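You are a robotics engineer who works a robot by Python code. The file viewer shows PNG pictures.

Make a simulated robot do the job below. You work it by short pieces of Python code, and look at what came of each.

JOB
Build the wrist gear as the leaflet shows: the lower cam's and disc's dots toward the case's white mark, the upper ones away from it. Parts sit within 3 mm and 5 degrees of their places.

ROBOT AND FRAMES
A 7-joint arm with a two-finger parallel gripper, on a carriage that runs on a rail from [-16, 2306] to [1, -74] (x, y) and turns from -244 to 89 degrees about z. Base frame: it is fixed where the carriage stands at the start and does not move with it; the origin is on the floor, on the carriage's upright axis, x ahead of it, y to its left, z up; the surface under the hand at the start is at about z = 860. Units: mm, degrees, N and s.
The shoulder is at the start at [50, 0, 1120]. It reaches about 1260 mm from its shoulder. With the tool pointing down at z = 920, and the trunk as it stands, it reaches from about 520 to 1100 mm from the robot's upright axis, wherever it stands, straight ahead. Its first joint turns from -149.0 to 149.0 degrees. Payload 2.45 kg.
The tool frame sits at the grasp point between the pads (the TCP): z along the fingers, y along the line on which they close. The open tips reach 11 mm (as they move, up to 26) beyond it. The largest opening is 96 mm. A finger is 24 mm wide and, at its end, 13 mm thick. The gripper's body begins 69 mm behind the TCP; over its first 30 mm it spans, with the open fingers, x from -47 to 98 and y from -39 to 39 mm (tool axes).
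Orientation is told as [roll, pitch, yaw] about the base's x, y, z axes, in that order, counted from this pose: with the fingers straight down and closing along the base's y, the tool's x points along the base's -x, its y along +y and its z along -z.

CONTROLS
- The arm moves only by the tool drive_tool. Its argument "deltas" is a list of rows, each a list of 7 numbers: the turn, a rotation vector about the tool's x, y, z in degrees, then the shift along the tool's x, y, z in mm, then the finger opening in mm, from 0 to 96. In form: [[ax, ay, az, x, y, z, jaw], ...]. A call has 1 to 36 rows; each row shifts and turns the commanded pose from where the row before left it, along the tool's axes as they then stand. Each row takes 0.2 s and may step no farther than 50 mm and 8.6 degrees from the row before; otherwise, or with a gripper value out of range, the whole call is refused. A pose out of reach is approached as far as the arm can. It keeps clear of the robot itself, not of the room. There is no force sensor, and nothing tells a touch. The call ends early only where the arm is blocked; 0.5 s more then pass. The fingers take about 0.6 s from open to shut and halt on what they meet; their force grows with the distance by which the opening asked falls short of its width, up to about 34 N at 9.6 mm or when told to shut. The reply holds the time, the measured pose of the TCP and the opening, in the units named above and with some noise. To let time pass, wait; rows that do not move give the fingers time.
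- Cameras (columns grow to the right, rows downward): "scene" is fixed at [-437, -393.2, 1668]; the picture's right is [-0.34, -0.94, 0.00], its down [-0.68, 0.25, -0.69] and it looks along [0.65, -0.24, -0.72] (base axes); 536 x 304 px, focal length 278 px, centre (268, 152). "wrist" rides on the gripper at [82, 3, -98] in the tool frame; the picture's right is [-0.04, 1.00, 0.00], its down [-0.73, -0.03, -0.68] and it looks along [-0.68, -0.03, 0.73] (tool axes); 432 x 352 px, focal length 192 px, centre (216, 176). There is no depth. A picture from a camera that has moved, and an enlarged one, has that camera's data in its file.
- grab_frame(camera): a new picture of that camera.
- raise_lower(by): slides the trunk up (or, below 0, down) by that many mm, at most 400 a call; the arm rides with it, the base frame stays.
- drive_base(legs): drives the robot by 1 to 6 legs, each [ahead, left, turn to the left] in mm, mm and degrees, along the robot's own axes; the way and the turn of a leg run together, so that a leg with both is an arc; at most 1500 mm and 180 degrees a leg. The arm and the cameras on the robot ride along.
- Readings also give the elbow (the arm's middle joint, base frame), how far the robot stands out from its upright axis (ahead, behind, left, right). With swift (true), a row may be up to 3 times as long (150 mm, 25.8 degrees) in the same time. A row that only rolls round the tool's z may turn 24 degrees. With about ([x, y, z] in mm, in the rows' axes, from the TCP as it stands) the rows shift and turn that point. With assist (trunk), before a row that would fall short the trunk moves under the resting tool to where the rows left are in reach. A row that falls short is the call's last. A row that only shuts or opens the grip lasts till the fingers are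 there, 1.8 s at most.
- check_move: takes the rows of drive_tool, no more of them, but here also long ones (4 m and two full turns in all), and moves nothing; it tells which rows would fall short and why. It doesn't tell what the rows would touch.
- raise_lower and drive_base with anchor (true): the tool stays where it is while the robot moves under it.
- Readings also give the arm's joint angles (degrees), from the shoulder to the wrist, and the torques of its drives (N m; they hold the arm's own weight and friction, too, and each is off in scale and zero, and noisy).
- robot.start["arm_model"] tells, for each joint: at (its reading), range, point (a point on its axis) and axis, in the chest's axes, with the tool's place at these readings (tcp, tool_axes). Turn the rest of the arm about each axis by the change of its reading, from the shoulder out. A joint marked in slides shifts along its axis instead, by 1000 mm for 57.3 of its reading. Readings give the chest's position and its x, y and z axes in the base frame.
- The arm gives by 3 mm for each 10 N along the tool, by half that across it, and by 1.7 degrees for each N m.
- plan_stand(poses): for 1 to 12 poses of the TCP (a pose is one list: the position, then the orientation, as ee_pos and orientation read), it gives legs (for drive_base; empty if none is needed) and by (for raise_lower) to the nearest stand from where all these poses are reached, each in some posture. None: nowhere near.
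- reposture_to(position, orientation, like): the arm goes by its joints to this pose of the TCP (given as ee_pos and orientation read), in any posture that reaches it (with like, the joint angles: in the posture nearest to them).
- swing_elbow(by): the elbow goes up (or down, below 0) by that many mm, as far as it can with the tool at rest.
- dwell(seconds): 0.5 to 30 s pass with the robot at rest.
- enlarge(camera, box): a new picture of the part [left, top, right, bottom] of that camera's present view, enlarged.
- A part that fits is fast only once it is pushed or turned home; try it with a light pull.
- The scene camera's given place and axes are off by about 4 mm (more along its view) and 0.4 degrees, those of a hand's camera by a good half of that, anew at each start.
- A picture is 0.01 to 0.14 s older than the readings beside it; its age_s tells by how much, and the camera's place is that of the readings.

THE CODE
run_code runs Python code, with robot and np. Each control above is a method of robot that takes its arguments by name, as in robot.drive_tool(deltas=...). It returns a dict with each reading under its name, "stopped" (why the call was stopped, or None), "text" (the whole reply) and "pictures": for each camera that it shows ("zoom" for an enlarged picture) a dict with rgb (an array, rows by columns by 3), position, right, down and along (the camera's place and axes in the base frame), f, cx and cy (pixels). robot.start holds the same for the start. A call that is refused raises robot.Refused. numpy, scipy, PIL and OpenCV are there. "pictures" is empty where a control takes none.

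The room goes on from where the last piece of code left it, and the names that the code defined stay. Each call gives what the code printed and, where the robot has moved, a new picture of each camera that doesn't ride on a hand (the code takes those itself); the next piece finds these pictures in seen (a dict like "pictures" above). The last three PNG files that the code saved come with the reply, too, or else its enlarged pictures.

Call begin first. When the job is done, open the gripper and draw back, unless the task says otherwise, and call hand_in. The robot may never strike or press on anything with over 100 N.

Request:
begin()

```text
The code runs in /workdir/runs/start0.
time_s: 0.0
ee_pos: [391.3, -652.6, 1125.4]
orientation: [0.0, 0.0, 0.0]
opening: 95.9
joint angles: [62.4, 106.8, 8.9, 8.9, 0.0, -106.8, -62.4]
joint torques: [-1.19, 25.74, 9.49, 7.64, -0.1, -0.07, 0.02]
elbow: [344.8, -570.8, 1315.3]
trunk travel left (down, up): [-625.0, 85.0]
robot x, y, heading: [3.2, -0.6, 0.1]
stands out: [442.0, 267.0, 2517.0, 722.0]
chest position: [0.0, 0.7, 1120.1]
chest axes: [[1.0, 0.0, 0.0], [0.0, 1.0, 0.0], [0.0, 0.0, 1.0]]
at 0 s; pictures: scene
```

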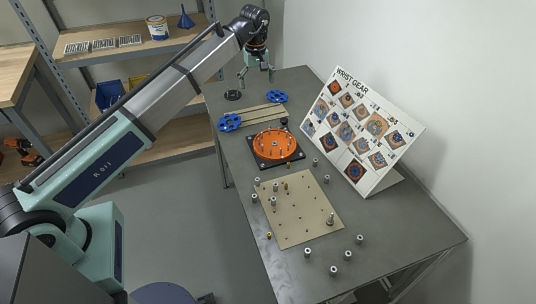

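```python
from PIL import Image
import json
print({k:v for k,v in robot.start.items() if k not in('pictures',)})
def save(p,name,s=1):
    im=Image.fromarray(p['rgb'])
    if s!=1: im=im.resize((im.width*s,im.height*s),Image.LANCZOS)
    im.save(name)
r=robot.enlarge(camera='scene',box=[295,55,435,205]); p=r['pictures']['zoom']; print(p['rgb'].shape, p['f'],p['cx'],p['cy']); save(p,'a.png')
r=robot.enlarge(camera='scene',box=[205,70,325,180]); p=r['pictures']['zoom']; print(p['rgb'].shape);save(p,'b.png')
r=robot.grab_frame(camera='wrist'); p=r['pictures']['wrist']; print({k:v for k,v in p.items() if k!='rgb'});save(p,'c.png',2)
```

```text
{'stopped': None, 'text': 'time_s: 0.0\nee_pos: [391.3, -652.6, 1125.4]\norientation: [0.0, 0.0, 0.0]\nopening: 95.9\njoint angles: [62.4, 106.8, 8.9, 8.9, 0.0, -106.8, -62.4]\njoint torques: [-1.19, 25.74, 9.49, 7.64, -0.1, -0.07, 0.02]\nelbow: [344.8, -570.8, 1315.3]\ntrunk travel left (down, up): [-625.0, 85.0]\nrobot x, y, heading: [3.2, -0.6, 0.1]\nstands out: [442.0, 267.0, 2517.0, 722.0]\nchest position: [0.0, 0.7, 1120.1]\nchest axes: [[1.0, 0.0, 0.0], [0.0, 1.0, 0.0], [0.0, 0.0, 1.0]]', 'time_s': 0.0, 'ee_pos': [391.3, -652.6, 1125.4], 'orientation': [0.0, 0.0, 0.0], 'opening': 95.9, 'joint angles': [62.4, 106.8, 8.9, 8.9, 0.0, -106.8, -62.4], 'joint torques': [-1.19, 25.74, 9.49, 7.64, -0.1, -0.07, 0.02], 'elbow': [344.8, -570.8, 1315.3], 'trunk travel left (down, up)': [-625.0, 85.0], 'robot x, y, heading': [3.2, -0.6, 0.1], 'stands out': [442.0, 267.0, 2517.0, 722.0], 'chest position': [0.0, 0.7, 1120.1], 'chest axes': [[1.0, 0.0, 0.0], [0.0, 1.0, 0.0], [0.0, 0.0, 1.0]], 'arm_model': {'at': [62.36, 106.83, 8.87, 8.87, 0.0, -106.83, -62.36], 'range': [[-147.0, 147.0], [38.0, 138.0], [0.0, 17.0], [0.0, 17.0], [-164.0, 164.0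], [-115.0, 115.0], [-172.0, 172.0]], 'point': [[50.0, 0.0, -130.0], [50.0, 0.0, 0.0], [269.7, -419.5, 143.2], [347.3, -567.8, 193.8], [347.3, -567.8, 193.8], [391.7, -652.5, 222.8], [391.7, -652.5, 157.8]], 'axis': [[0.0, 0.0, -1.0], [-0.8859, -0.4639, 0.0], [0.444, -0.848, 0.2895], [0.444, -0.848, 0.2895], [0.444, -0.848, 0.2895], [-0.8859, -0.4638, 0.0], [-0.0001, 0.0, -1.0]], 'slides': [False, False, True, True, False, False, False], 'tcp': [391.7, -652.5, 6.2], 'tool_axes': [[-1.0, 0.0, 0.0001], [0.0, 1.0, 0.0], [-0.0001, 0.0, -1.0]]}}
(304, 536, 3) 563.2 71.4 196.6
(304, 536, 3)
{'position': array([ 309.7, -648.6, 1224.9]), 'right': array([ 3.880e-02,  9.993e-01, -5.000e-04]), 'down': array([ 0.7343, -0.0282,  0.6782]), 'along': array([ 0.6777, -0.0267, -0.7348]), 'f': 192.3, 'cx': 216.0, 'cy': 176.0, 'age_s': 0.027}
at 0 s; pictures: a.png, b.png, c.png
```

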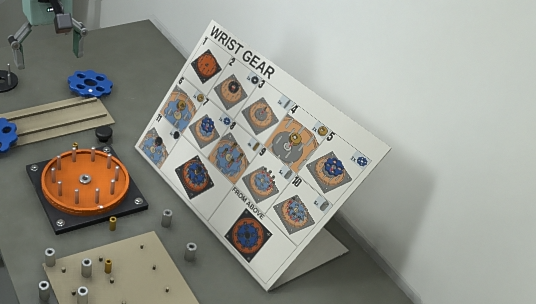

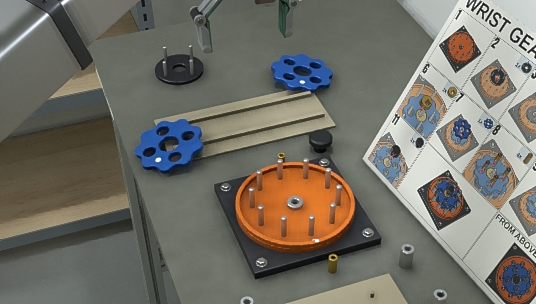

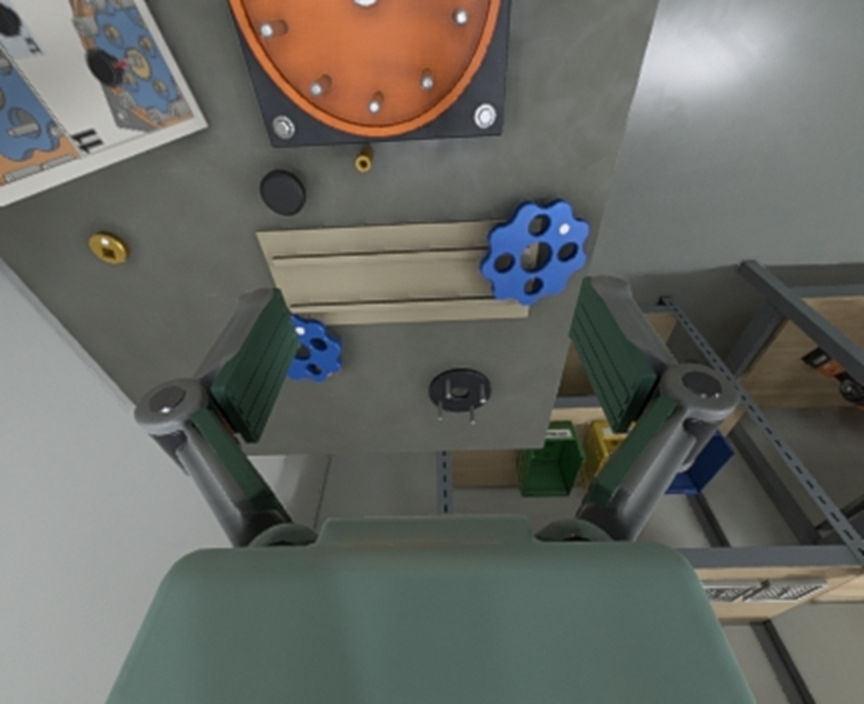

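```python
def mosaic(cam,x0,y0,nx,ny,w,h):
    rows=[]
    for j in range(ny):
        row=[]
        for i in range(nx):
            r=robot.enlarge(camera=cam,box=[x0+i*w,y0+j*h,x0+(i+1)*w,y0+(j+1)*h]); p=r['pictures']['zoom']
            row.append(p)
        rows.append(row)
    return rows
rows=mosaic('scene',290,60,2,3,89,50)
for row in rows:
    for p in row: print(p['rgb'].shape,p['f'],p['cx'],p['cy'],p['along'])
im=np.vstack([np.hstack([p['rgb'] for p in row]) for row in rows])
Image.fromarray(im).save('a.png')
```

```text
(304, 536, 3) 1673.5 -132.5 555.5 [ 0.6501 -0.2361 -0.7222]
(304, 536, 3) 1673.5 -668.5 555.5 [ 0.6501 -0.2361 -0.7222]
(304, 536, 3) 1673.5 -132.5 254.4 [ 0.6501 -0.2361 -0.7222]
(304, 536, 3) 1673.5 -668.5 254.4 [ 0.6501 -0.2361 -0.7222]
(304, 536, 3) 1673.5 -132.5 -46.7 [ 0.6501 -0.2361 -0.7222]
(304, 536, 3) 1673.5 -668.5 -46.7 [ 0.6501 -0.2361 -0.7222]
at 0 s; pictures: a.png
```

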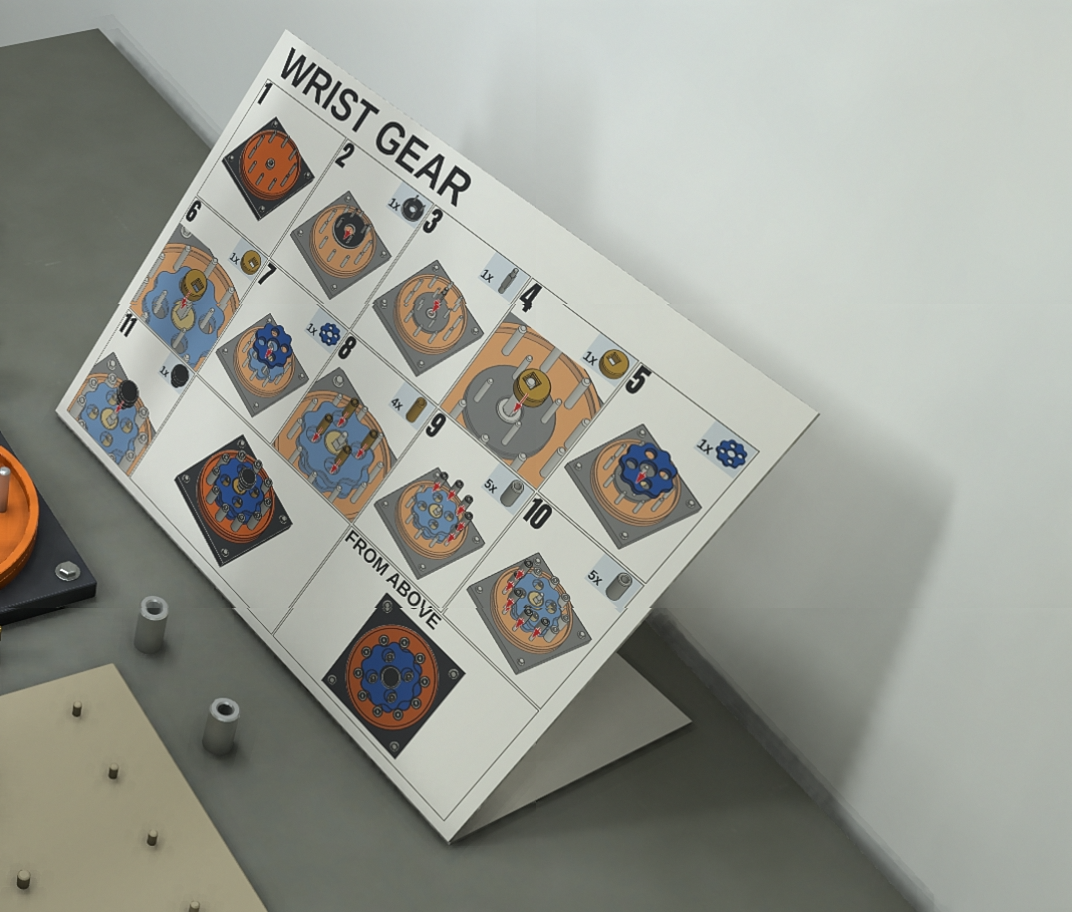

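```python
def mos(cam,x0,y0,nx,ny,w,h,name=None):
    rows=mosaic(cam,x0,y0,nx,ny,w,h)
    im=np.vstack([np.hstack([p['rgb'] for p in row]) for row in rows])
    p=dict(rows[0][0]); p['rgb']=im
    if name: Image.fromarray(im).save(name)
    return p
W=536/6;H=304/6
S1=mos('scene',190,70,2,2,W,H,'a.png')
S2=mos('scene',215,150,2,3,W,H,'b.png')
print({k:v for k,v in S1.items() if k!='rgb'})
print({k:v for k,v in S2.items() if k!='rgb'})
```

```text
{'position': array([-437. , -393.2, 1668. ]), 'right': array([-0.3414, -0.9399,  0.    ]), 'down': array([-0.6788,  0.2465, -0.6917]), 'along': array([ 0.6501, -0.2361, -0.7222]), 'f': 1666.2, 'cx': 468.0, 'cy': 491.7, 'age_s': 0.068}
{'position': array([-437. , -393.2, 1668. ]), 'right': array([-0.3414, -0.9399,  0.    ]), 'down': array([-0.6788,  0.2465, -0.6917]), 'along': array([ 0.6501, -0.2361, -0.7222]), 'f': 1666.2, 'cx': 318.1, 'cy': 12.0, 'age_s': 0.068}
at 0 s; pictures: a.png, b.png
```

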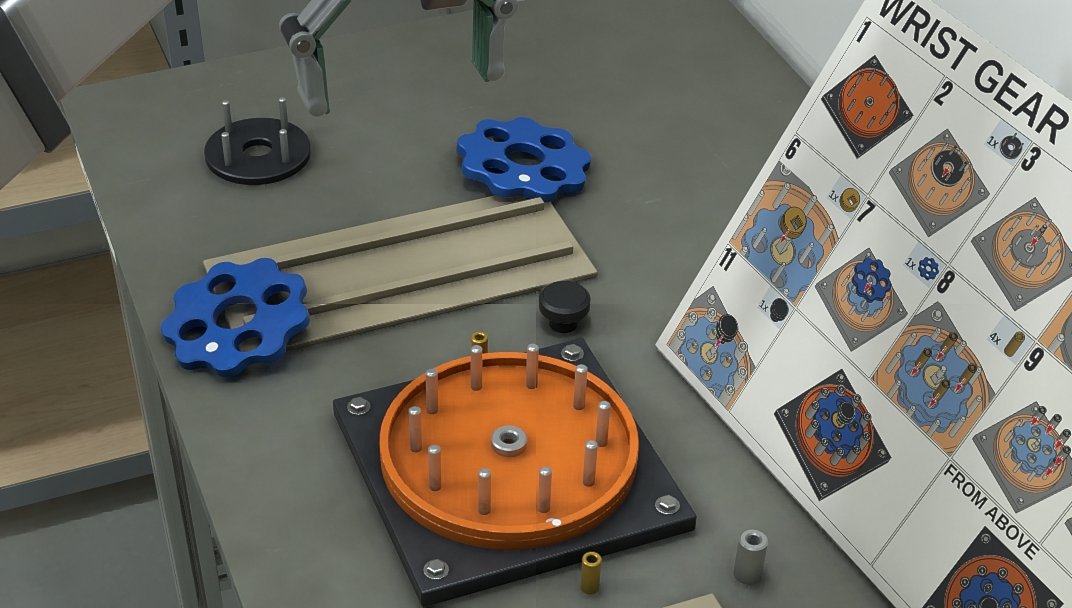

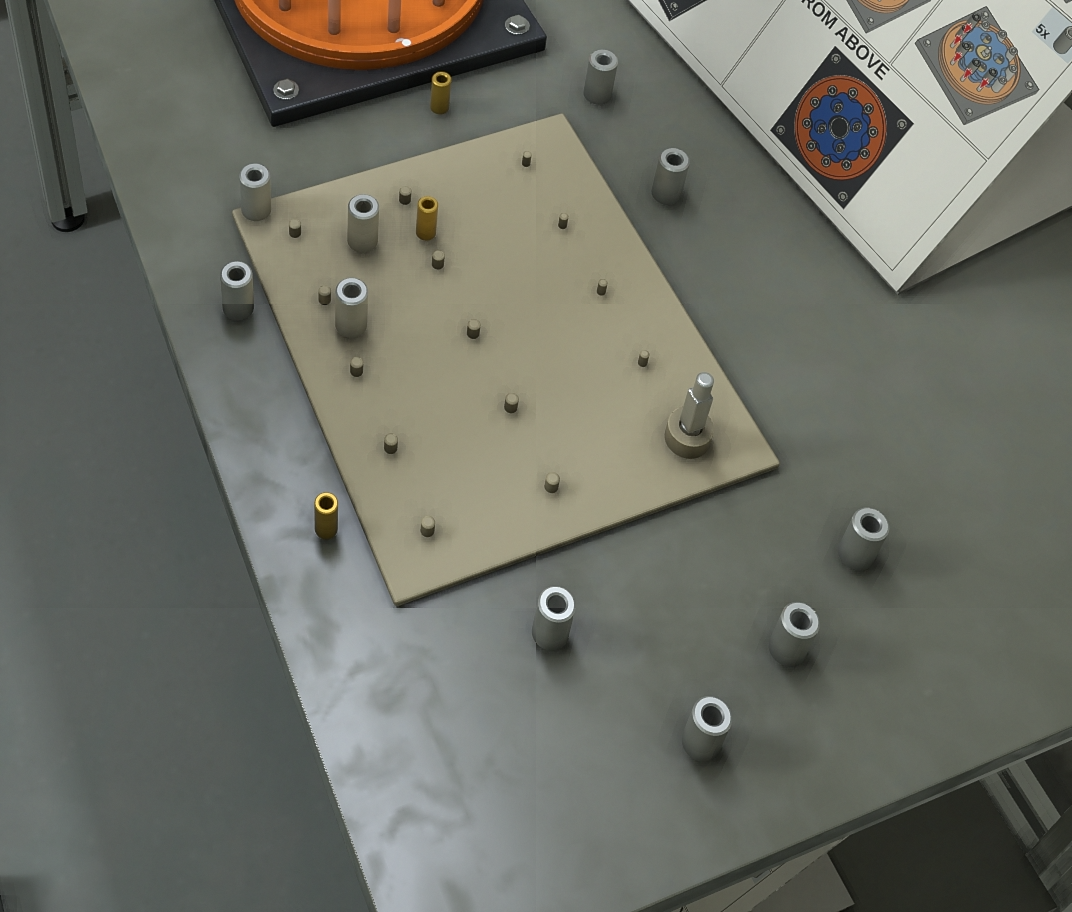

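```python
np.set_printoptions(precision=2,suppress=True,linewidth=150)
def ray(p,u,v):
    d=np.array(p['along'])+np.array(p['right'])*(u-p['cx'])/p['f']+np.array(p['down'])*(v-p['cy'])/p['f']
    return np.array(p['position'],float),d/np.linalg.norm(d)
def hit(p,u,v,z):
    o,d=ray(p,u,v); return o+d*(z-o[2])/d[2]
def proj(p,X):
    X=np.asarray(X,float); d=X-np.array(p['position']); zz=d@np.array(p['along'])
    return np.stack([p['cx']+p['f']*(d@np.array(p['right']))/zz,p['cy']+p['f']*(d@np.array(p['down']))/zz],-1)
for n,uv in dict(carrier=(257,155),disc1=(524,160),disc2=(236,320),knob=(564,325),casec=(508,455),c1=(424,606),c2=(695,527),c3=(334,412),rack1=(205,262),rack2=(596,273),rack3=(550,200),leaf1=(657,347)).items(): print(n,hit(S1,*uv,860))
for n,uv in dict(r1=(256,210),r2=(363,241),r3=(238,309),r4=(351,326),r5=(598,93),r6=(668,194),r7=(860,558),r8=(552,637),r9=(790,651),r10=(704,745),b1=(439,107),b2=(426,233),b3=(326,531),shaft=(688,443),t1=(234,212),t2=(562,114),t3=(778,466),t4=(397,606),leaf2=(899,293),edge=(375,910),edge2=(50,0),e3=(640,910),e4=(1070,728)).items(): print(n,hit(S2,*uv,860))
w=robot.grab_frame(camera='wrist')['pictures']['wrist']
for n,uv in dict(cam=(108,248),knob=(283,192),bush=(363,160),carrier=(460,390),disc2=(535,255)).items(): print(n,hit(w,uv[0]/2,uv[1]/2,865))
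```

```text
carrier [ 715.16 -624.72  860.  ]
disc1 [ 632.63 -831.08  860.  ]
disc2 [ 515.82 -555.35  860.  ]
knob [ 427.11 -782.87  860.  ]
casec [ 313.73 -695.04  860.  ]
c1 [ 206.07 -597.26  860.  ]
c2 [ 209.1  -786.78  860.  ]
c3 [ 395.52 -595.23  860.  ]
rack1 [ 591.06 -550.1   860.  ]
rack2 [ 475.37 -829.13  860.  ]
rack3 [ 574.01 -830.75  860.  ]
leaf1 [ 381.   -837.54  860.  ]
r1 [ 147.77 -565.75  860.  ]
r2 [ 104.4  -618.17  860.  ]
r3 [  84.32 -533.66  860.  ]
r4 [  51.5  -590.52  860.  ]
r5 [ 161.39 -801.58  860.  ]
r6 [  73.74 -804.97  860.  ]
r7 [-167.38 -785.77  860.  ]
r8 [-150.93 -620.03  860.  ]
r9 [-197.18 -726.85  860.  ]
r10 [-222.57 -665.04  860.  ]
b1 [ 185.33 -701.11  860.  ]
b2 [  97.03 -655.54  860.  ]
b3 [ -60.39 -534.33  860.  ]
shaft [ -79.48 -734.82  860.  ]
t1 [ 150.87 -552.82  860.  ]
t2 [ 153.32 -772.18  860.  ]
t3 [-107.91 -773.27  860.  ]
t4 [-110.11 -553.94  860.  ]
leaf2 [ -35.73 -896.21  860.  ]
edge [-235.85 -493.07  860.  ]
edge2 [ 362.78 -490.81  860.  ]
e3 [-275.91 -603.38  860.  ]
e4 [-275.04 -832.55  860.  ]
cam [ 484.77 -986.21  865.  ]
knob [ 436.13 -790.94  865.  ]
bush [ 411.69 -712.95  865.  ]
carrier [ 715.54 -625.28  865.  ]
disc2 [ 509.47 -550.07  865.  ]
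at 0 s; pictures: none, as the robot has not moved
```

```python
import time
from scipy.spatial.transform import Rotation as Rot
R0=np.diag([-1.,1,-1])
def Rof(o): return Rot.from_euler('xyz',o,degrees=True).as_matrix()@R0
def oof(R): return Rot.from_matrix(R@R0.T).as_euler('xyz',degrees=True)
def Ry(yaw,tilt=0,side=0):
    # tool down with yaw; tilt about tool y, side about tool x
    return Rof([0,0,yaw])@Rot.from_rotvec([0,np.radians(tilt),0]).as_matrix()@Rot.from_rotvec([np.radians(side),0,0]).as_matrix()
class St: pass
st=St(); st.p=np.array([391.5,-652.55,1125.6]); st.R=Rof([0,0,0]); st.jaw=96.; st.last=None
def rows_to(p0,Ra,p1,Rb,jaw,step=40,astep=8,nmin=1):
    rv=Rot.from_matrix(Ra.T@Rb).as_rotvec()
    n=int(max(nmin,np.ceil(np.linalg.norm(p1-p0)/step),np.ceil(np.degrees(np.linalg.norm(rv))/astep)))
    rows=[];R=Ra.copy();d=(p1-p0)/n
    for i in range(n):
        rows.append([*np.degrees(rv/n),*(R.T@d),float(jaw)]); R=R@Rot.from_rotvec(rv/n).as_matrix()
    return [[float(x) for x in r] for r in rows]
def move(p=None,R=None,jaw=None,step=40,astep=8,hold=0,quiet=False,check=True):
    p=st.p.copy() if p is None else np.array(p,float); R=st.R if R is None else R; jaw=st.jaw if jaw is None else jaw
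    rows=rows_to(st.p,st.R,p,R,jaw,step,astep)+[[0,0,0,0,0,0,float(jaw)]]*hold
    for i in range(0,len(rows),36):
        r=robot.drive_tool(deltas=rows[i:i+36]); st.last=r
        if r['stopped']:
            print('STOPPED',r['text']); st.p=np.array(r['ee_pos']); st.R=Rof(r['orientation']); st.jaw=jaw
            raise RuntimeError('stopped')
    st.p=p; st.R=R; st.jaw=jaw
    e=np.array(r['ee_pos'])-p; ea=np.degrees(Rot.from_matrix(Rof(r['orientation'])@R.T).as_rotvec())
    if not quiet: print('at',np.array(r['ee_pos']),np.array(r['orientation']),'err',e,ea,'open',r['opening'],'j',r['joint angles'])
    return r
r=robot.check_move(deltas=rows_to(st.p,st.R,np.array([200,-780,1125.]),Ry(-85),96)); print(r['text'])
r=move([200,-780,1125.],Ry(-85)); print(r['text']); print(r.keys(), r['pictures'].keys())
w=robot.grab_frame(camera='wrist'); print(w['text']); w=w['pictures']['wrist']; save(w,'a.png',2)
```

```text
every row is in reach
at [ 200.  -780.5 1124.5] [  0.3   0.2 -85.3] err [ 0.  -0.5 -0.5] [ 0.22 -0.28 -0.3 ] open 95.9 j [79.2, 105.5, 10.5, 10.5, 0.4, -105.6, 6.2]
time_s: 2.8
ee_pos: [200.0, -780.5, 1124.5]
orientation: [0.3, 0.2, -85.3]
opening: 95.9
joint angles: [79.2, 105.5, 10.5, 10.5, 0.4, -105.6, 6.2]
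joint torques: [0.06, 27.93, 10.57, 7.25, -0.14, 0.16, -0.13]
elbow: [180.6, -687.2, 1312.4]
joints allow a turn about the tool's z of: [160.0, -170.0]
trunk travel left (down, up): [-625.0, 85.0]
robot x, y, heading: [3.2, -0.6, 0.1]
stands out: [270.0, 267.0, 2517.0, 828.0]
chest position: [0.0, 0.8, 1120.1]
chest axes: [[1.0, 0.0, 0.0], [0.0, 1.0, -0.0001], [0.0, 0.0001, 1.0]]
dict_keys(['stopped', 'text', 'time_s', 'ee_pos', 'orientation', 'opening', 'joint angles', 'joint torques', 'elbow', "joints allow a turn about the tool's z of", 'trunk travel left (down, up)', 'robot x, y, heading', 'stands out', 'chest position', 'chest axes', 'pictures']) dict_keys([])
taken
at 3 s; pictures: scene, a.png
```

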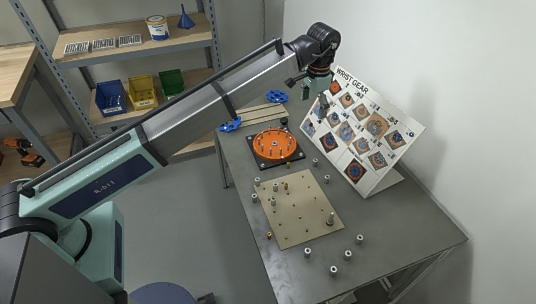

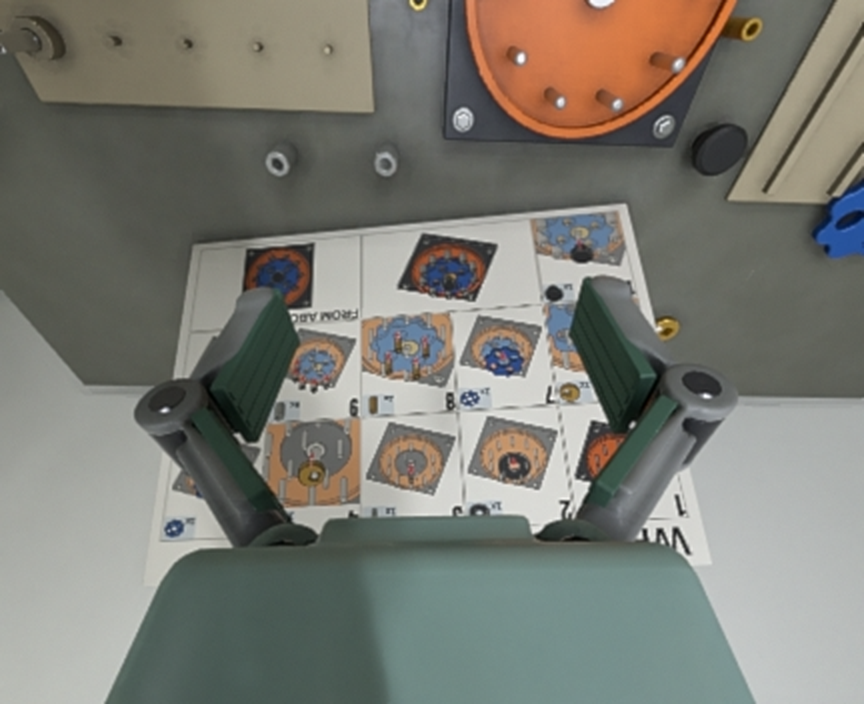

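```python
CAMT=np.array([82,3,-98.])
def tcp_for_cam(c,R): return np.array(c,float)-R@CAMT
R=Ry(-97,-32)
p=tcp_for_cam([190,-690,1190],R); print(p)
move(p,R)
w=robot.grab_frame(camera='wrist')['pictures']['wrist']; save(w,'a.png',2)
z=robot.enlarge(camera='wrist',box=[100,0,330,180])['pictures']['zoom']; print(z['rgb'].shape,z['f'],z['cx'],z['cy']); Image.fromarray(z['rgb'][::-1,::-1]).save('b.png')
```

```text
[ 172.22 -810.2  1150.34]
at [ 172.1 -809.3 1150.2] [ -0.3 -32.1 -97.2] err [-0.12  0.9  -0.14] [-0.07  0.26 -0.36] open 95.9 j [78.9, 106.8, 8.0, 8.0, -10.0, -76.3, 17.9]
(352, 432, 3) 361.1 217.9 330.6
at 4 s; pictures: scene, a.png, b.png
```

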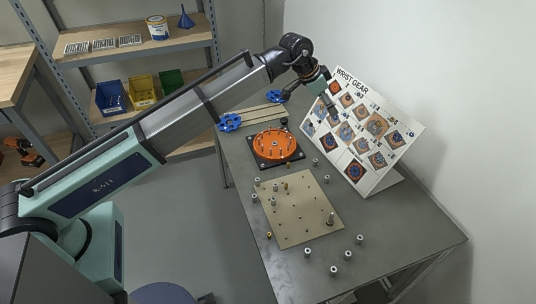

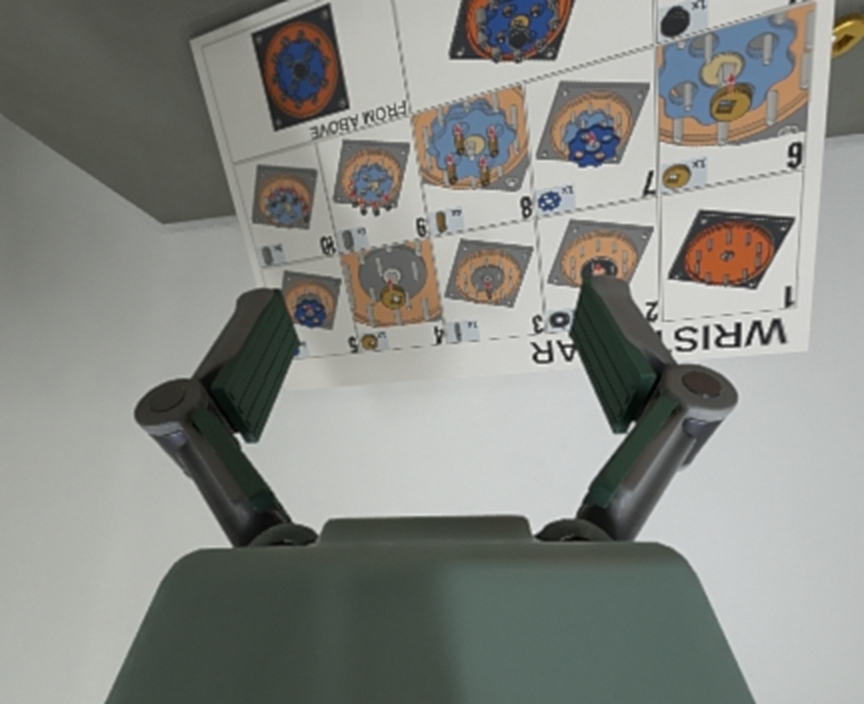

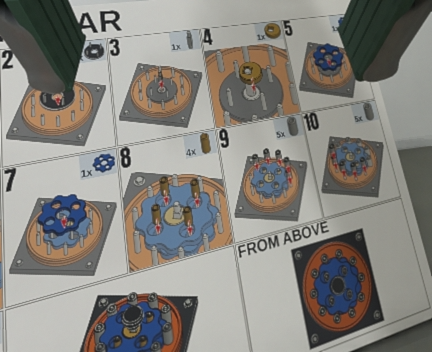

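```python
import cv2
SZ={'wrist':(432,352),'scene':(536,304)}
def big(cam,box,k=6):
    # composite of k-times enlargements that covers box; returns picture dict
    Wd,Ht=SZ[cam]; w,h=Wd/k,Ht/k
    x0,y0,x1,y1=box
    nx=int(np.ceil((x1-x0-2)/(w-2)-1e-9)); ny=int(np.ceil((y1-y0-2)/(h-2)-1e-9)); nx=max(nx,1); ny=max(ny,1)
    xs=np.linspace(x0,x1-w,nx) if nx>1 else [(x0+x1-w)/2]; ys=np.linspace(y0,y1-h,ny) if ny>1 else [(y0+y1-h)/2]
    tiles=[]
    for y in ys:
        for x in xs:
            x=min(max(x,0),Wd-w); y_=min(max(y,0),Ht-h)
            tiles.append(robot.enlarge(camera=cam,box=[x,y_,x+w,y_+h])['pictures']['zoom'])
    if len(tiles)==1: return tiles[0]
    f=tiles[0]['f']; cx=max(t['cx']*f/t['f'] for t in tiles); cy=max(t['cy']*f/t['f'] for t in tiles)
    Wo=int(cx-min(t['cx']*f/t['f'] for t in tiles)+Wd); Ho=int(cy-min(t['cy']*f/t['f'] for t in tiles)+Ht)
    out=np.zeros((Ho,Wo,3),np.uint8)
    for t in tiles:
        s=f/t['f']; M=np.array([[s,0,cx-0.5-s*(t['cx']-0.5)],[0,s,cy-0.5-s*(t['cy']-0.5)]])
        im=cv2.warpAffine(t['rgb'],M,(Wo,Ho),flags=cv2.INTER_LINEAR,borderMode=cv2.BORDER_REPLICATE)
        m=cv2.warpAffine(np.ones((Ht,Wd),np.uint8),M,(Wo,Ho),flags=cv2.INTER_NEAREST)>0
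        out[m]=im[m]
    p=dict(tiles[0]); p.update(rgb=out,cx=cx,cy=cy,f=f)
    for key in ('position','right','down','along'): p[key]=np.mean([t[key] for t in tiles],0)
    p['tiles']=[{k_:v for k_,v in t.items() if k_!='rgb'} for t in tiles]
    return p
t0=time.time()
L=big('wrist',[90,0,420,190]); print(time.time()-t0,L['rgb'].shape)
for t in L['tiles'][:7]: print(t)
im=L['rgb'][::-1,::-1]
Image.fromarray(im[:, :1000]).save('a.png'); Image.fromarray(im[:, 900:]).save('b.png')
```

```text
8.674841165542603 (1139, 1979, 3)
{'position': array([ 189.9, -688.6, 1190.5]), 'right': array([ 0.99, -0.16,  0.02]), 'down': array([-0.06, -0.26,  0.96]), 'along': array([-0.15, -0.95, -0.26]), 'f': 1153.0, 'cx': 755.7, 'cy': 1055.4, 'age_s': 0.02}
{'position': array([ 189.9, -688.6, 1190.5]), 'right': array([ 0.99, -0.16,  0.02]), 'down': array([-0.06, -0.26,  0.96]), 'along': array([-0.15, -0.95, -0.26]), 'f': 1153.0, 'cx': 368.9, 'cy': 1055.4, 'age_s': 0.02}
{'position': array([ 189.9, -688.6, 1190.5]), 'right': array([ 0.99, -0.16,  0.02]), 'down': array([-0.06, -0.26,  0.96]), 'along': array([-0.15, -0.95, -0.26]), 'f': 1153.0, 'cx': -17.9, 'cy': 1055.4, 'age_s': 0.02}
{'position': array([ 189.9, -688.6, 1190.5]), 'right': array([ 0.99, -0.16,  0.02]), 'down': array([-0.06, -0.26,  0.96]), 'along': array([-0.15, -0.95, -0.26]), 'f': 1153.0, 'cx': -404.6, 'cy': 1055.4, 'age_s': 0.02}
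{'position': array([ 189.9, -688.6, 1190.5]), 'right': array([ 0.99, -0.16,  0.02]), 'down': array([-0.06, -0.26,  0.96]), 'along': array([-0.15, -0.95, -0.26]), 'f': 1153.0, 'cx': -791.4, 'cy': 1055.4, 'age_s': 0.02}
{'position': array([ 189.9, -688.6, 1190.5]), 'right': array([ 0.99, -0.16,  0.02]), 'down': array([-0.06, -0.26,  0.96]), 'along': array([-0.15, -0.95, -0.26]), 'f': 1153.6, 'cx': 756.0, 'cy': 793.4, 'age_s': 0.02}
{'position': array([ 189.9, -688.6, 1190.5]), 'right': array([ 0.99, -0.16,  0.02]), 'down': array([-0.06, -0.26,  0.96]), 'along': array([-0.15, -0.95, -0.26]), 'f': 1153.6, 'cx': 369.0, 'cy': 793.4, 'age_s': 0.02}
at 4 s; pictures: a.png, b.png
```

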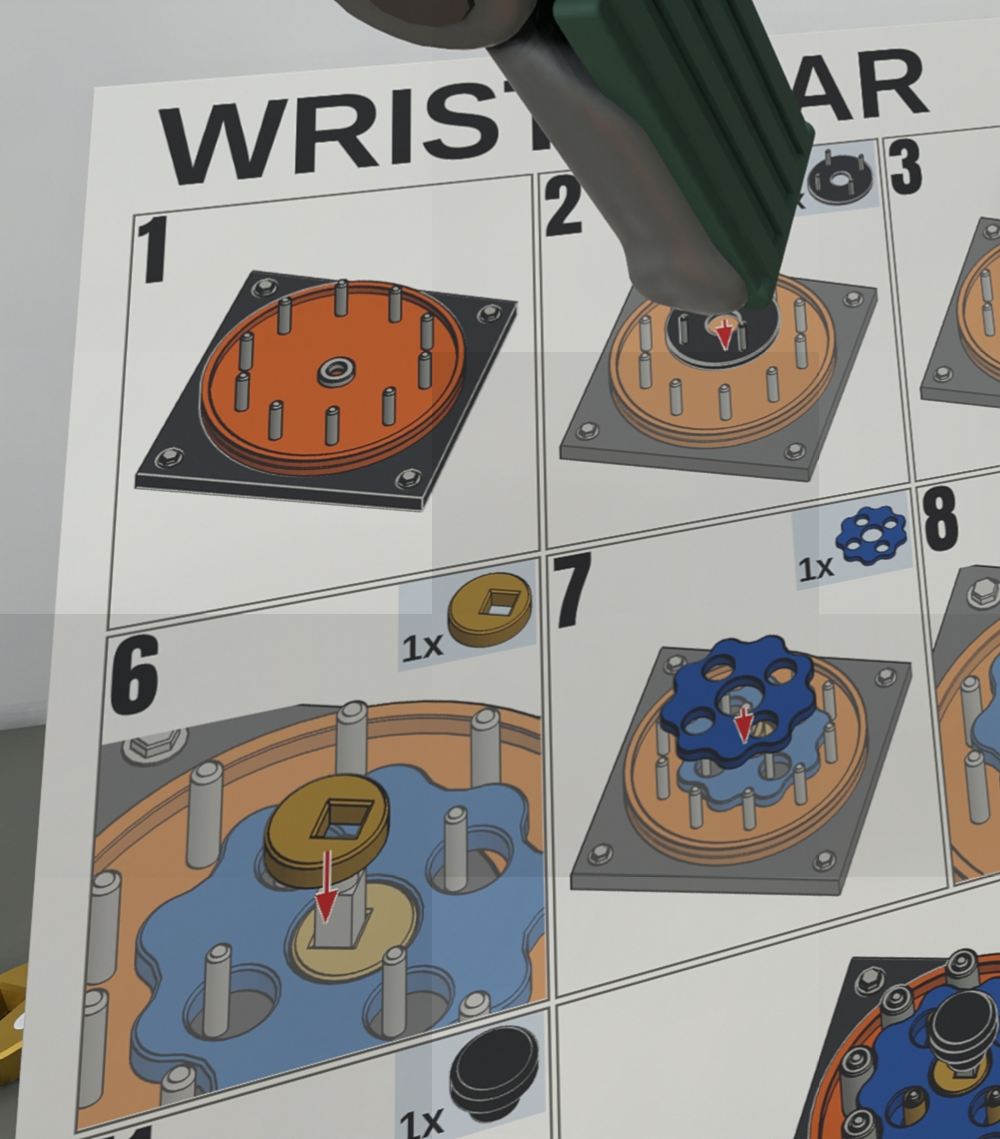

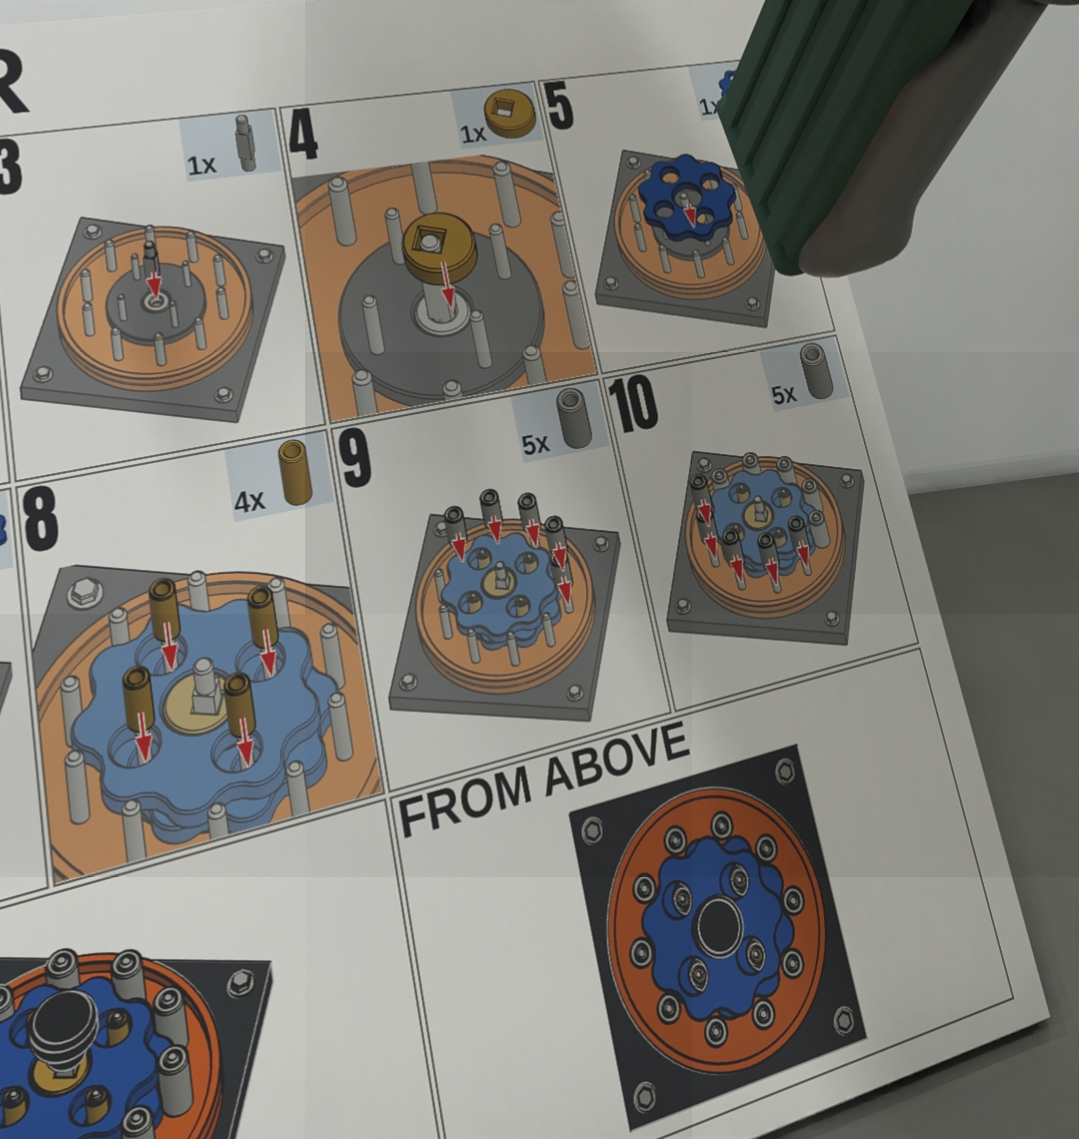

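```python
R=Ry(-97,-10)
p=tcp_for_cam([215,-740,1130],R); print(p)
move(p,R)
for i in range(6):
    r=robot.dwell(seconds=0.5); w=robot.grab_frame(camera='wrist')['pictures']['wrist']
    print(r['ee_pos'],r['orientation'],r['joint angles'],w['position'],np.round(w['along'],4).tolist())
save(w,'c.png',2)
L2=big('wrist',[60,0,420,150])
im=L2['rgb'][::-1,::-1]
Image.fromarray(im[:, :1100]).save('a.png'); Image.fromarray(im[:, 1000:]).save('b.png')
```

```text
[ 200.11 -836.68 1047.73]
at [ 199.7 -835.6 1046.1] [ -0.1  -9.8 -97.2] err [-0.41  1.08 -1.63] [ 0.21  0.07 -0.22] open 95.9 j [79.0, 99.7, 10.5, 10.5, -3.2, -90.5, 17.8]
[199.6, -835.8, 1046.3] [-0.2, -9.9, -97.1] [79.0, 99.8, 10.5, 10.5, -3.2, -90.4, 17.8] [ 215.1 -740.5 1129.2] [-0.1291, -0.7844, -0.6066]
[199.6, -835.9, 1046.4] [-0.2, -9.9, -97.1] [79.0, 99.8, 10.5, 10.5, -3.2, -90.4, 17.8] [ 215.1 -740.4 1129.3] [-0.1292, -0.7846, -0.6063]
[199.6, -835.9, 1046.4] [-0.2, -9.9, -97.1] [79.0, 99.8, 10.5, 10.5, -3.2, -90.4, 17.8] [ 215.1 -740.5 1129.3] [-0.1292, -0.7846, -0.6063]
[199.6, -835.9, 1046.4] [-0.2, -9.9, -97.1] [79.0, 99.8, 10.5, 10.5, -3.2, -90.4, 17.8] [ 215.1 -740.4 1129.3] [-0.1292, -0.7846, -0.6063]
[199.6, -835.9, 1046.4] [-0.2, -9.9, -97.1] [79.0, 99.8, 10.5, 10.5, -3.2, -90.4, 17.8] [ 215.1 -740.4 1129.3] [-0.1292, -0.7846, -0.6063]
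[199.6, -835.9, 1046.4] [-0.2, -9.9, -97.1] [79.0, 99.8, 10.5, 10.5, -3.2, -90.4, 17.8] [ 215.1 -740.4 1129.3] [-0.1292, -0.7846, -0.6063]
at 8 s; pictures: scene, c.png, a.png, b.png
```

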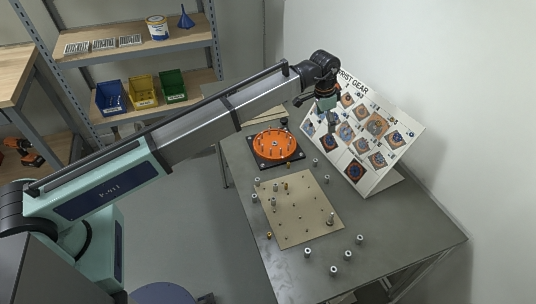

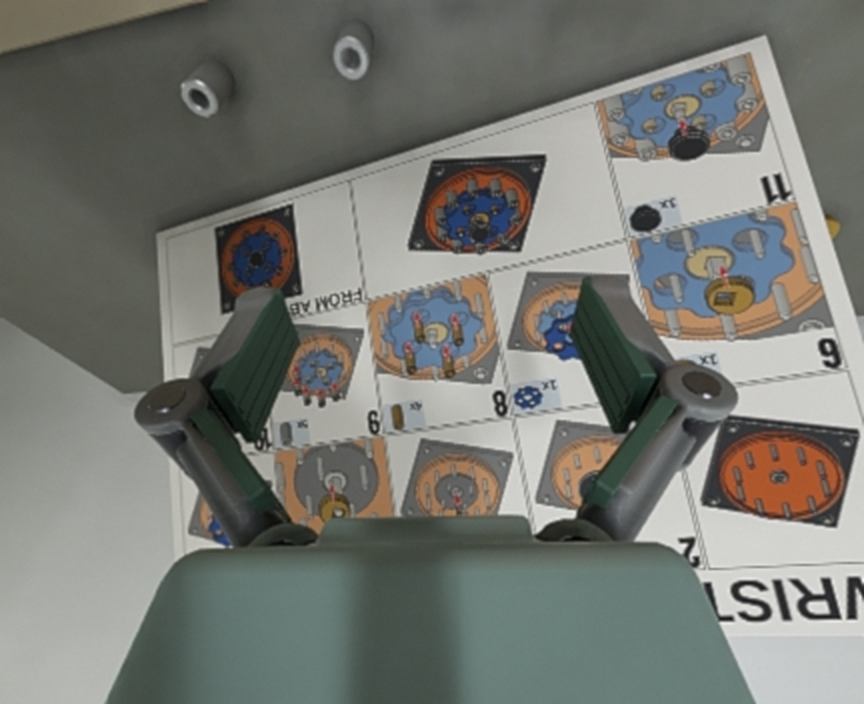

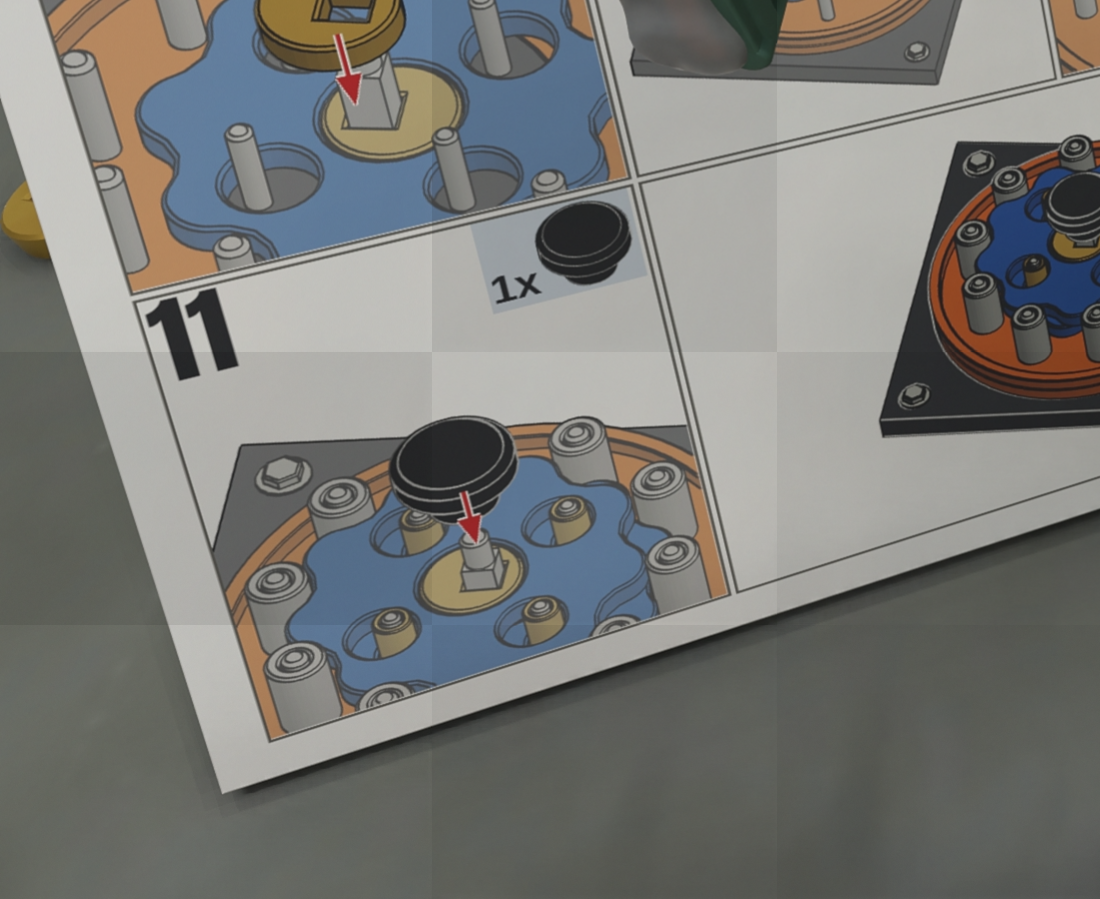

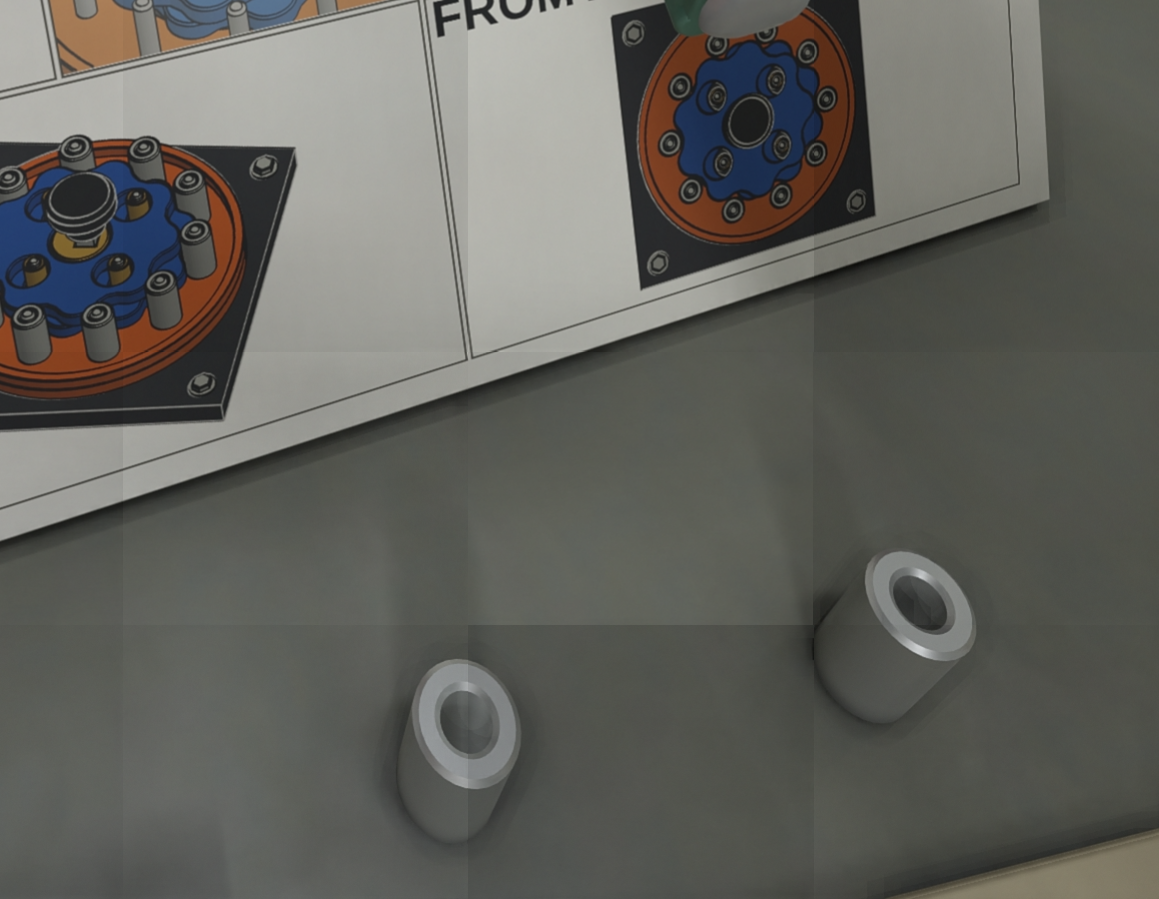

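```python
move([230,-760,1100],Ry(-90,0))
R=Ry(-90,25)
p=tcp_for_cam([305,-690,1110],R); print(p)
move(p,R)
def wgrab(): return robot.grab_frame(camera='wrist')['pictures']['wrist']
def boxof(w,pts,m=5):
    uv=proj(w,np.array(pts)); return [max(0,uv[:,0].min()-m),max(0,uv[:,1].min()-m),min(432,uv[:,0].max()+m),min(352,uv[:,1].max()+m)]
robot.dwell(seconds=0.5)
w=wgrab(); save(w,'a.png',2)
C=np.array([302,-691,870.])
b=boxof(w,[C+[a,b_,0] for a in(-100,100) for b_ in(-100,100)]); print(b)
V0=big('wrist',b); save(V0,'b.png'); print(V0['rgb'].shape)
```

```text
at [ 232.2 -759.9 1100.5] [ -0.2  -0.2 -90.1] err [2.2 0.1 0.5] [-0.2  0.2 -0.1] open 95.9 j [76.5, 104.1, 9.9, 9.9, -0.3, -104.0, 13.6]
[ 302.   -722.9   986.53]
at [ 289.3 -729.1 1004.9] [  0.2  20.1 -90.1] err [-12.7   -6.2   18.37] [-4.9  -0.18 -0.18] open 95.9 j [73.5, 95.9, 11.0, 11.0, 6.4, -115.1, 18.3]
[np.float64(123.87851252220122), 0, np.float64(328.7577941048042), np.float64(181.92525591520598)]
(1091, 1229, 3)
at 11 s; pictures: scene, a.png, b.png
```

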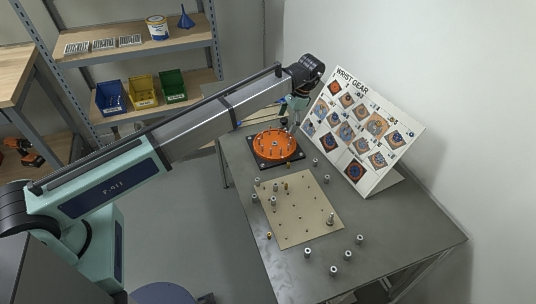

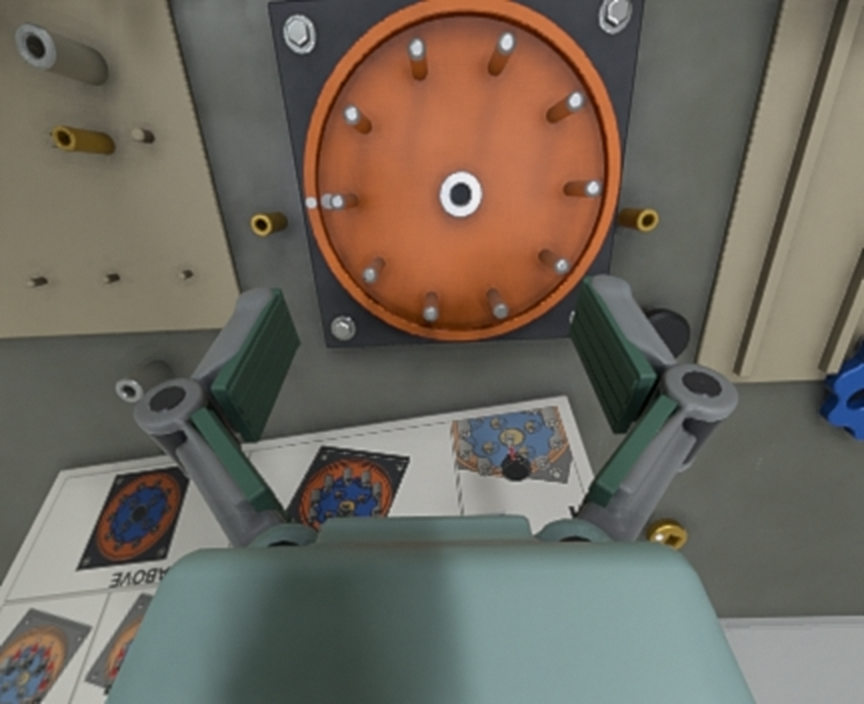

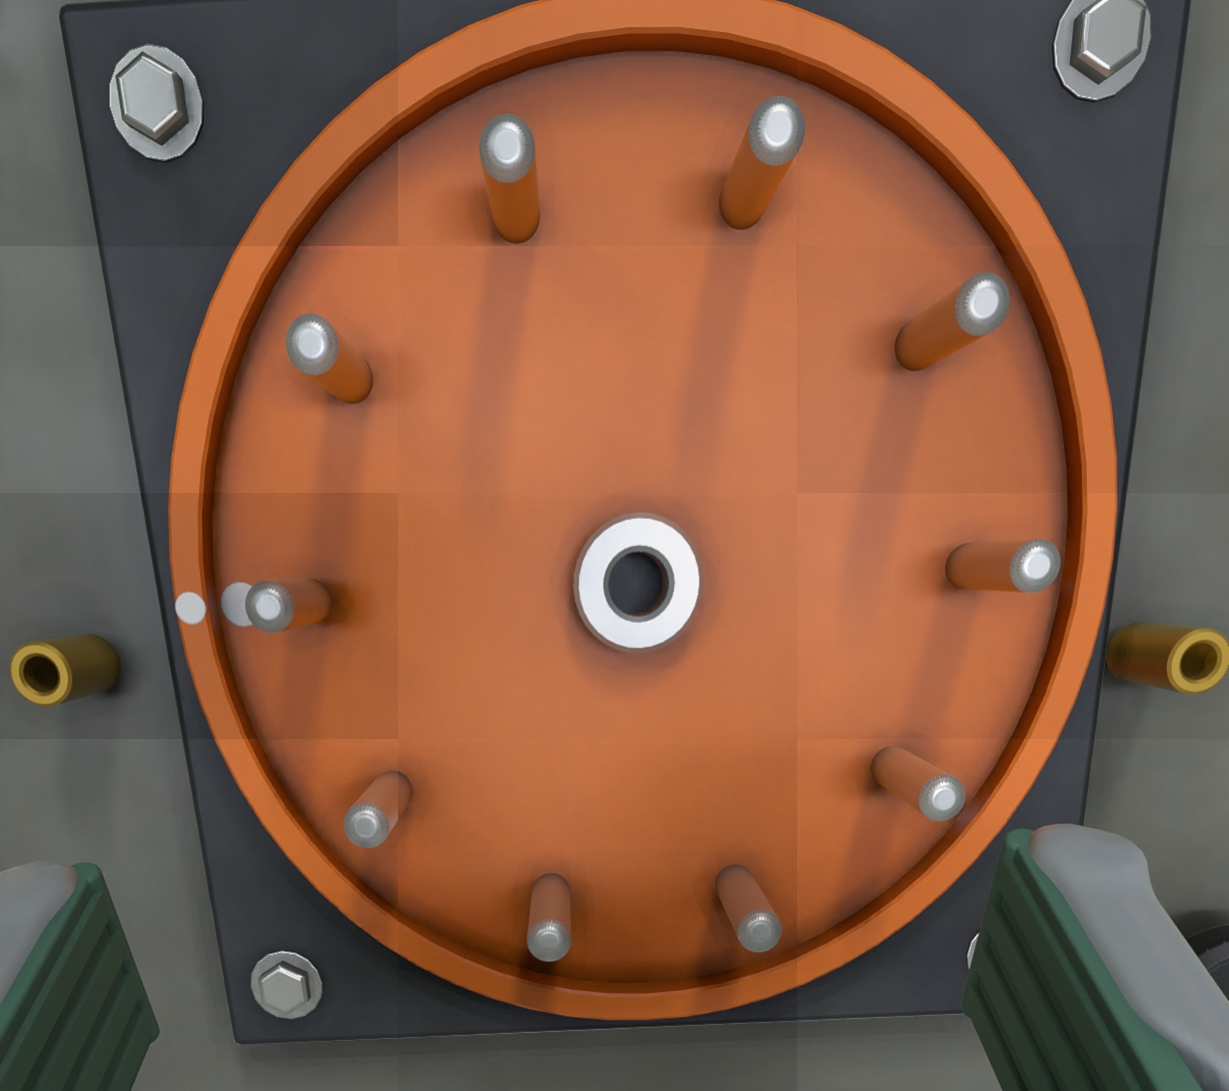

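```python
print(st.last['text'])
def tri(obs):
    A=np.zeros((3,3));b=np.zeros(3)
    for p,u,v in obs:
        o,d=ray(p,u,v); M=np.eye(3)-np.outer(d,d); A+=M;b+=M@o
    X=np.linalg.solve(A,b); return X,[np.linalg.norm(np.cross(X-ray(p,u,v)[0],ray(p,u,v)[1])) for p,u,v in obs]
print('pin top',tri([(V0,268,607),(S1,545,472)]))
print('pin base',tri([(V0,310,602),(S1,544,508)]))
print('boss',tri([(V0,639,583),(S1,509,437)]))
print('mark',tri([(V0,190,608),(S1,556,522)]))
# small upward test move in tool axes: up 20 mm and untilt 8 deg
p0=np.array(st.last['ee_pos']); Rm=Rof(st.last['orientation'])
r=robot.drive_tool(deltas=[[0,-8,0,0,0,-20,96],[0,0,0,0,0,0,96]]); print(r['text'])
print('if from commanded',st.p+st.R@[0,0,-20],' if from measured',p0+Rm@[0,0,-20])
```

```text
time_s: 10.8
ee_pos: [289.3, -729.1, 1004.9]
orientation: [0.2, 20.1, -90.1]
opening: 95.9
joint angles: [73.5, 95.9, 11.0, 11.0, 6.4, -115.1, 18.3]
joint torques: [0.17, 28.04, 3.76, 2.64, 0.1, -0.36, -0.08]
elbow: [259.4, -707.7, 1197.8]
out of reach, approached as far as the arm can: row 4 (row 4: joint 6 at its end (1 is at the shoulder); short by 23.0 mm and 5.0 degrees)
joints allow a turn about the tool's z of: [150.0, -190.0]
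trunk travel left (down, up): [-625.0, 85.0]
robot x, y, heading: [3.2, -0.6, 0.1]
stands out: [358.0, 267.0, 2517.0, 860.0]
chest position: [-0.1, 0.9, 1120.1]
chest axes: [[1.0, 0.0, 0.0001], [0.0, 1.0, -0.0002], [-0.0001, 0.0002, 1.0]]
pin top (array([ 240.31, -690.16,  915.32]), [np.float64(0.7940432306076131), np.float64(0.7940432306075362)])
pin base (array([ 240.56, -690.47,  881.68]), [np.float64(1.074616706216077), np.float64(1.0746167062163903)])
boss (array([ 304.49, -690.05,  887.5 ]), [np.float64(1.5537382707034635), np.float64(1.5537382707036829)])
mark (array([ 219.39, -690.21,  889.96]), [np.float64(0.8174818303679044), np.float64(0.8174818303678597)])
time_s: 12.0
ee_pos: [289.2, -737.3, 1021.2]
orientation: [0.1, 12.1, -90.1]
opening: 95.9
joint angles: [73.0, 97.9, 10.5, 10.5, 4.0, -109.4, 18.0]
joint torques: [-0.07, 28.66, 5.46, 2.84, 0.05, -0.21, -0.15]
elbow: [260.0, -688.1, 1217.7]
joints allow a turn about the tool's z of: [150.0, -190.0]
trunk travel left (down, up): [-625.0, 85.0]
robot x, y, heading: [3.2, -0.6, 0.1]
stands out: [359.0, 267.0, 2517.0, 835.0]
chest position: [0.1, 0.5, 1120.1]
chest axes: [[1.0, 0.0, -0.0001], [0.0, 1.0, 0.0002], [0.0001, -0.0002, 1.0]]
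if from commanded [ 302.   -731.35 1004.65]  if from measured [ 289.22 -735.97 1023.68]
at 12 s; pictures: scene
```

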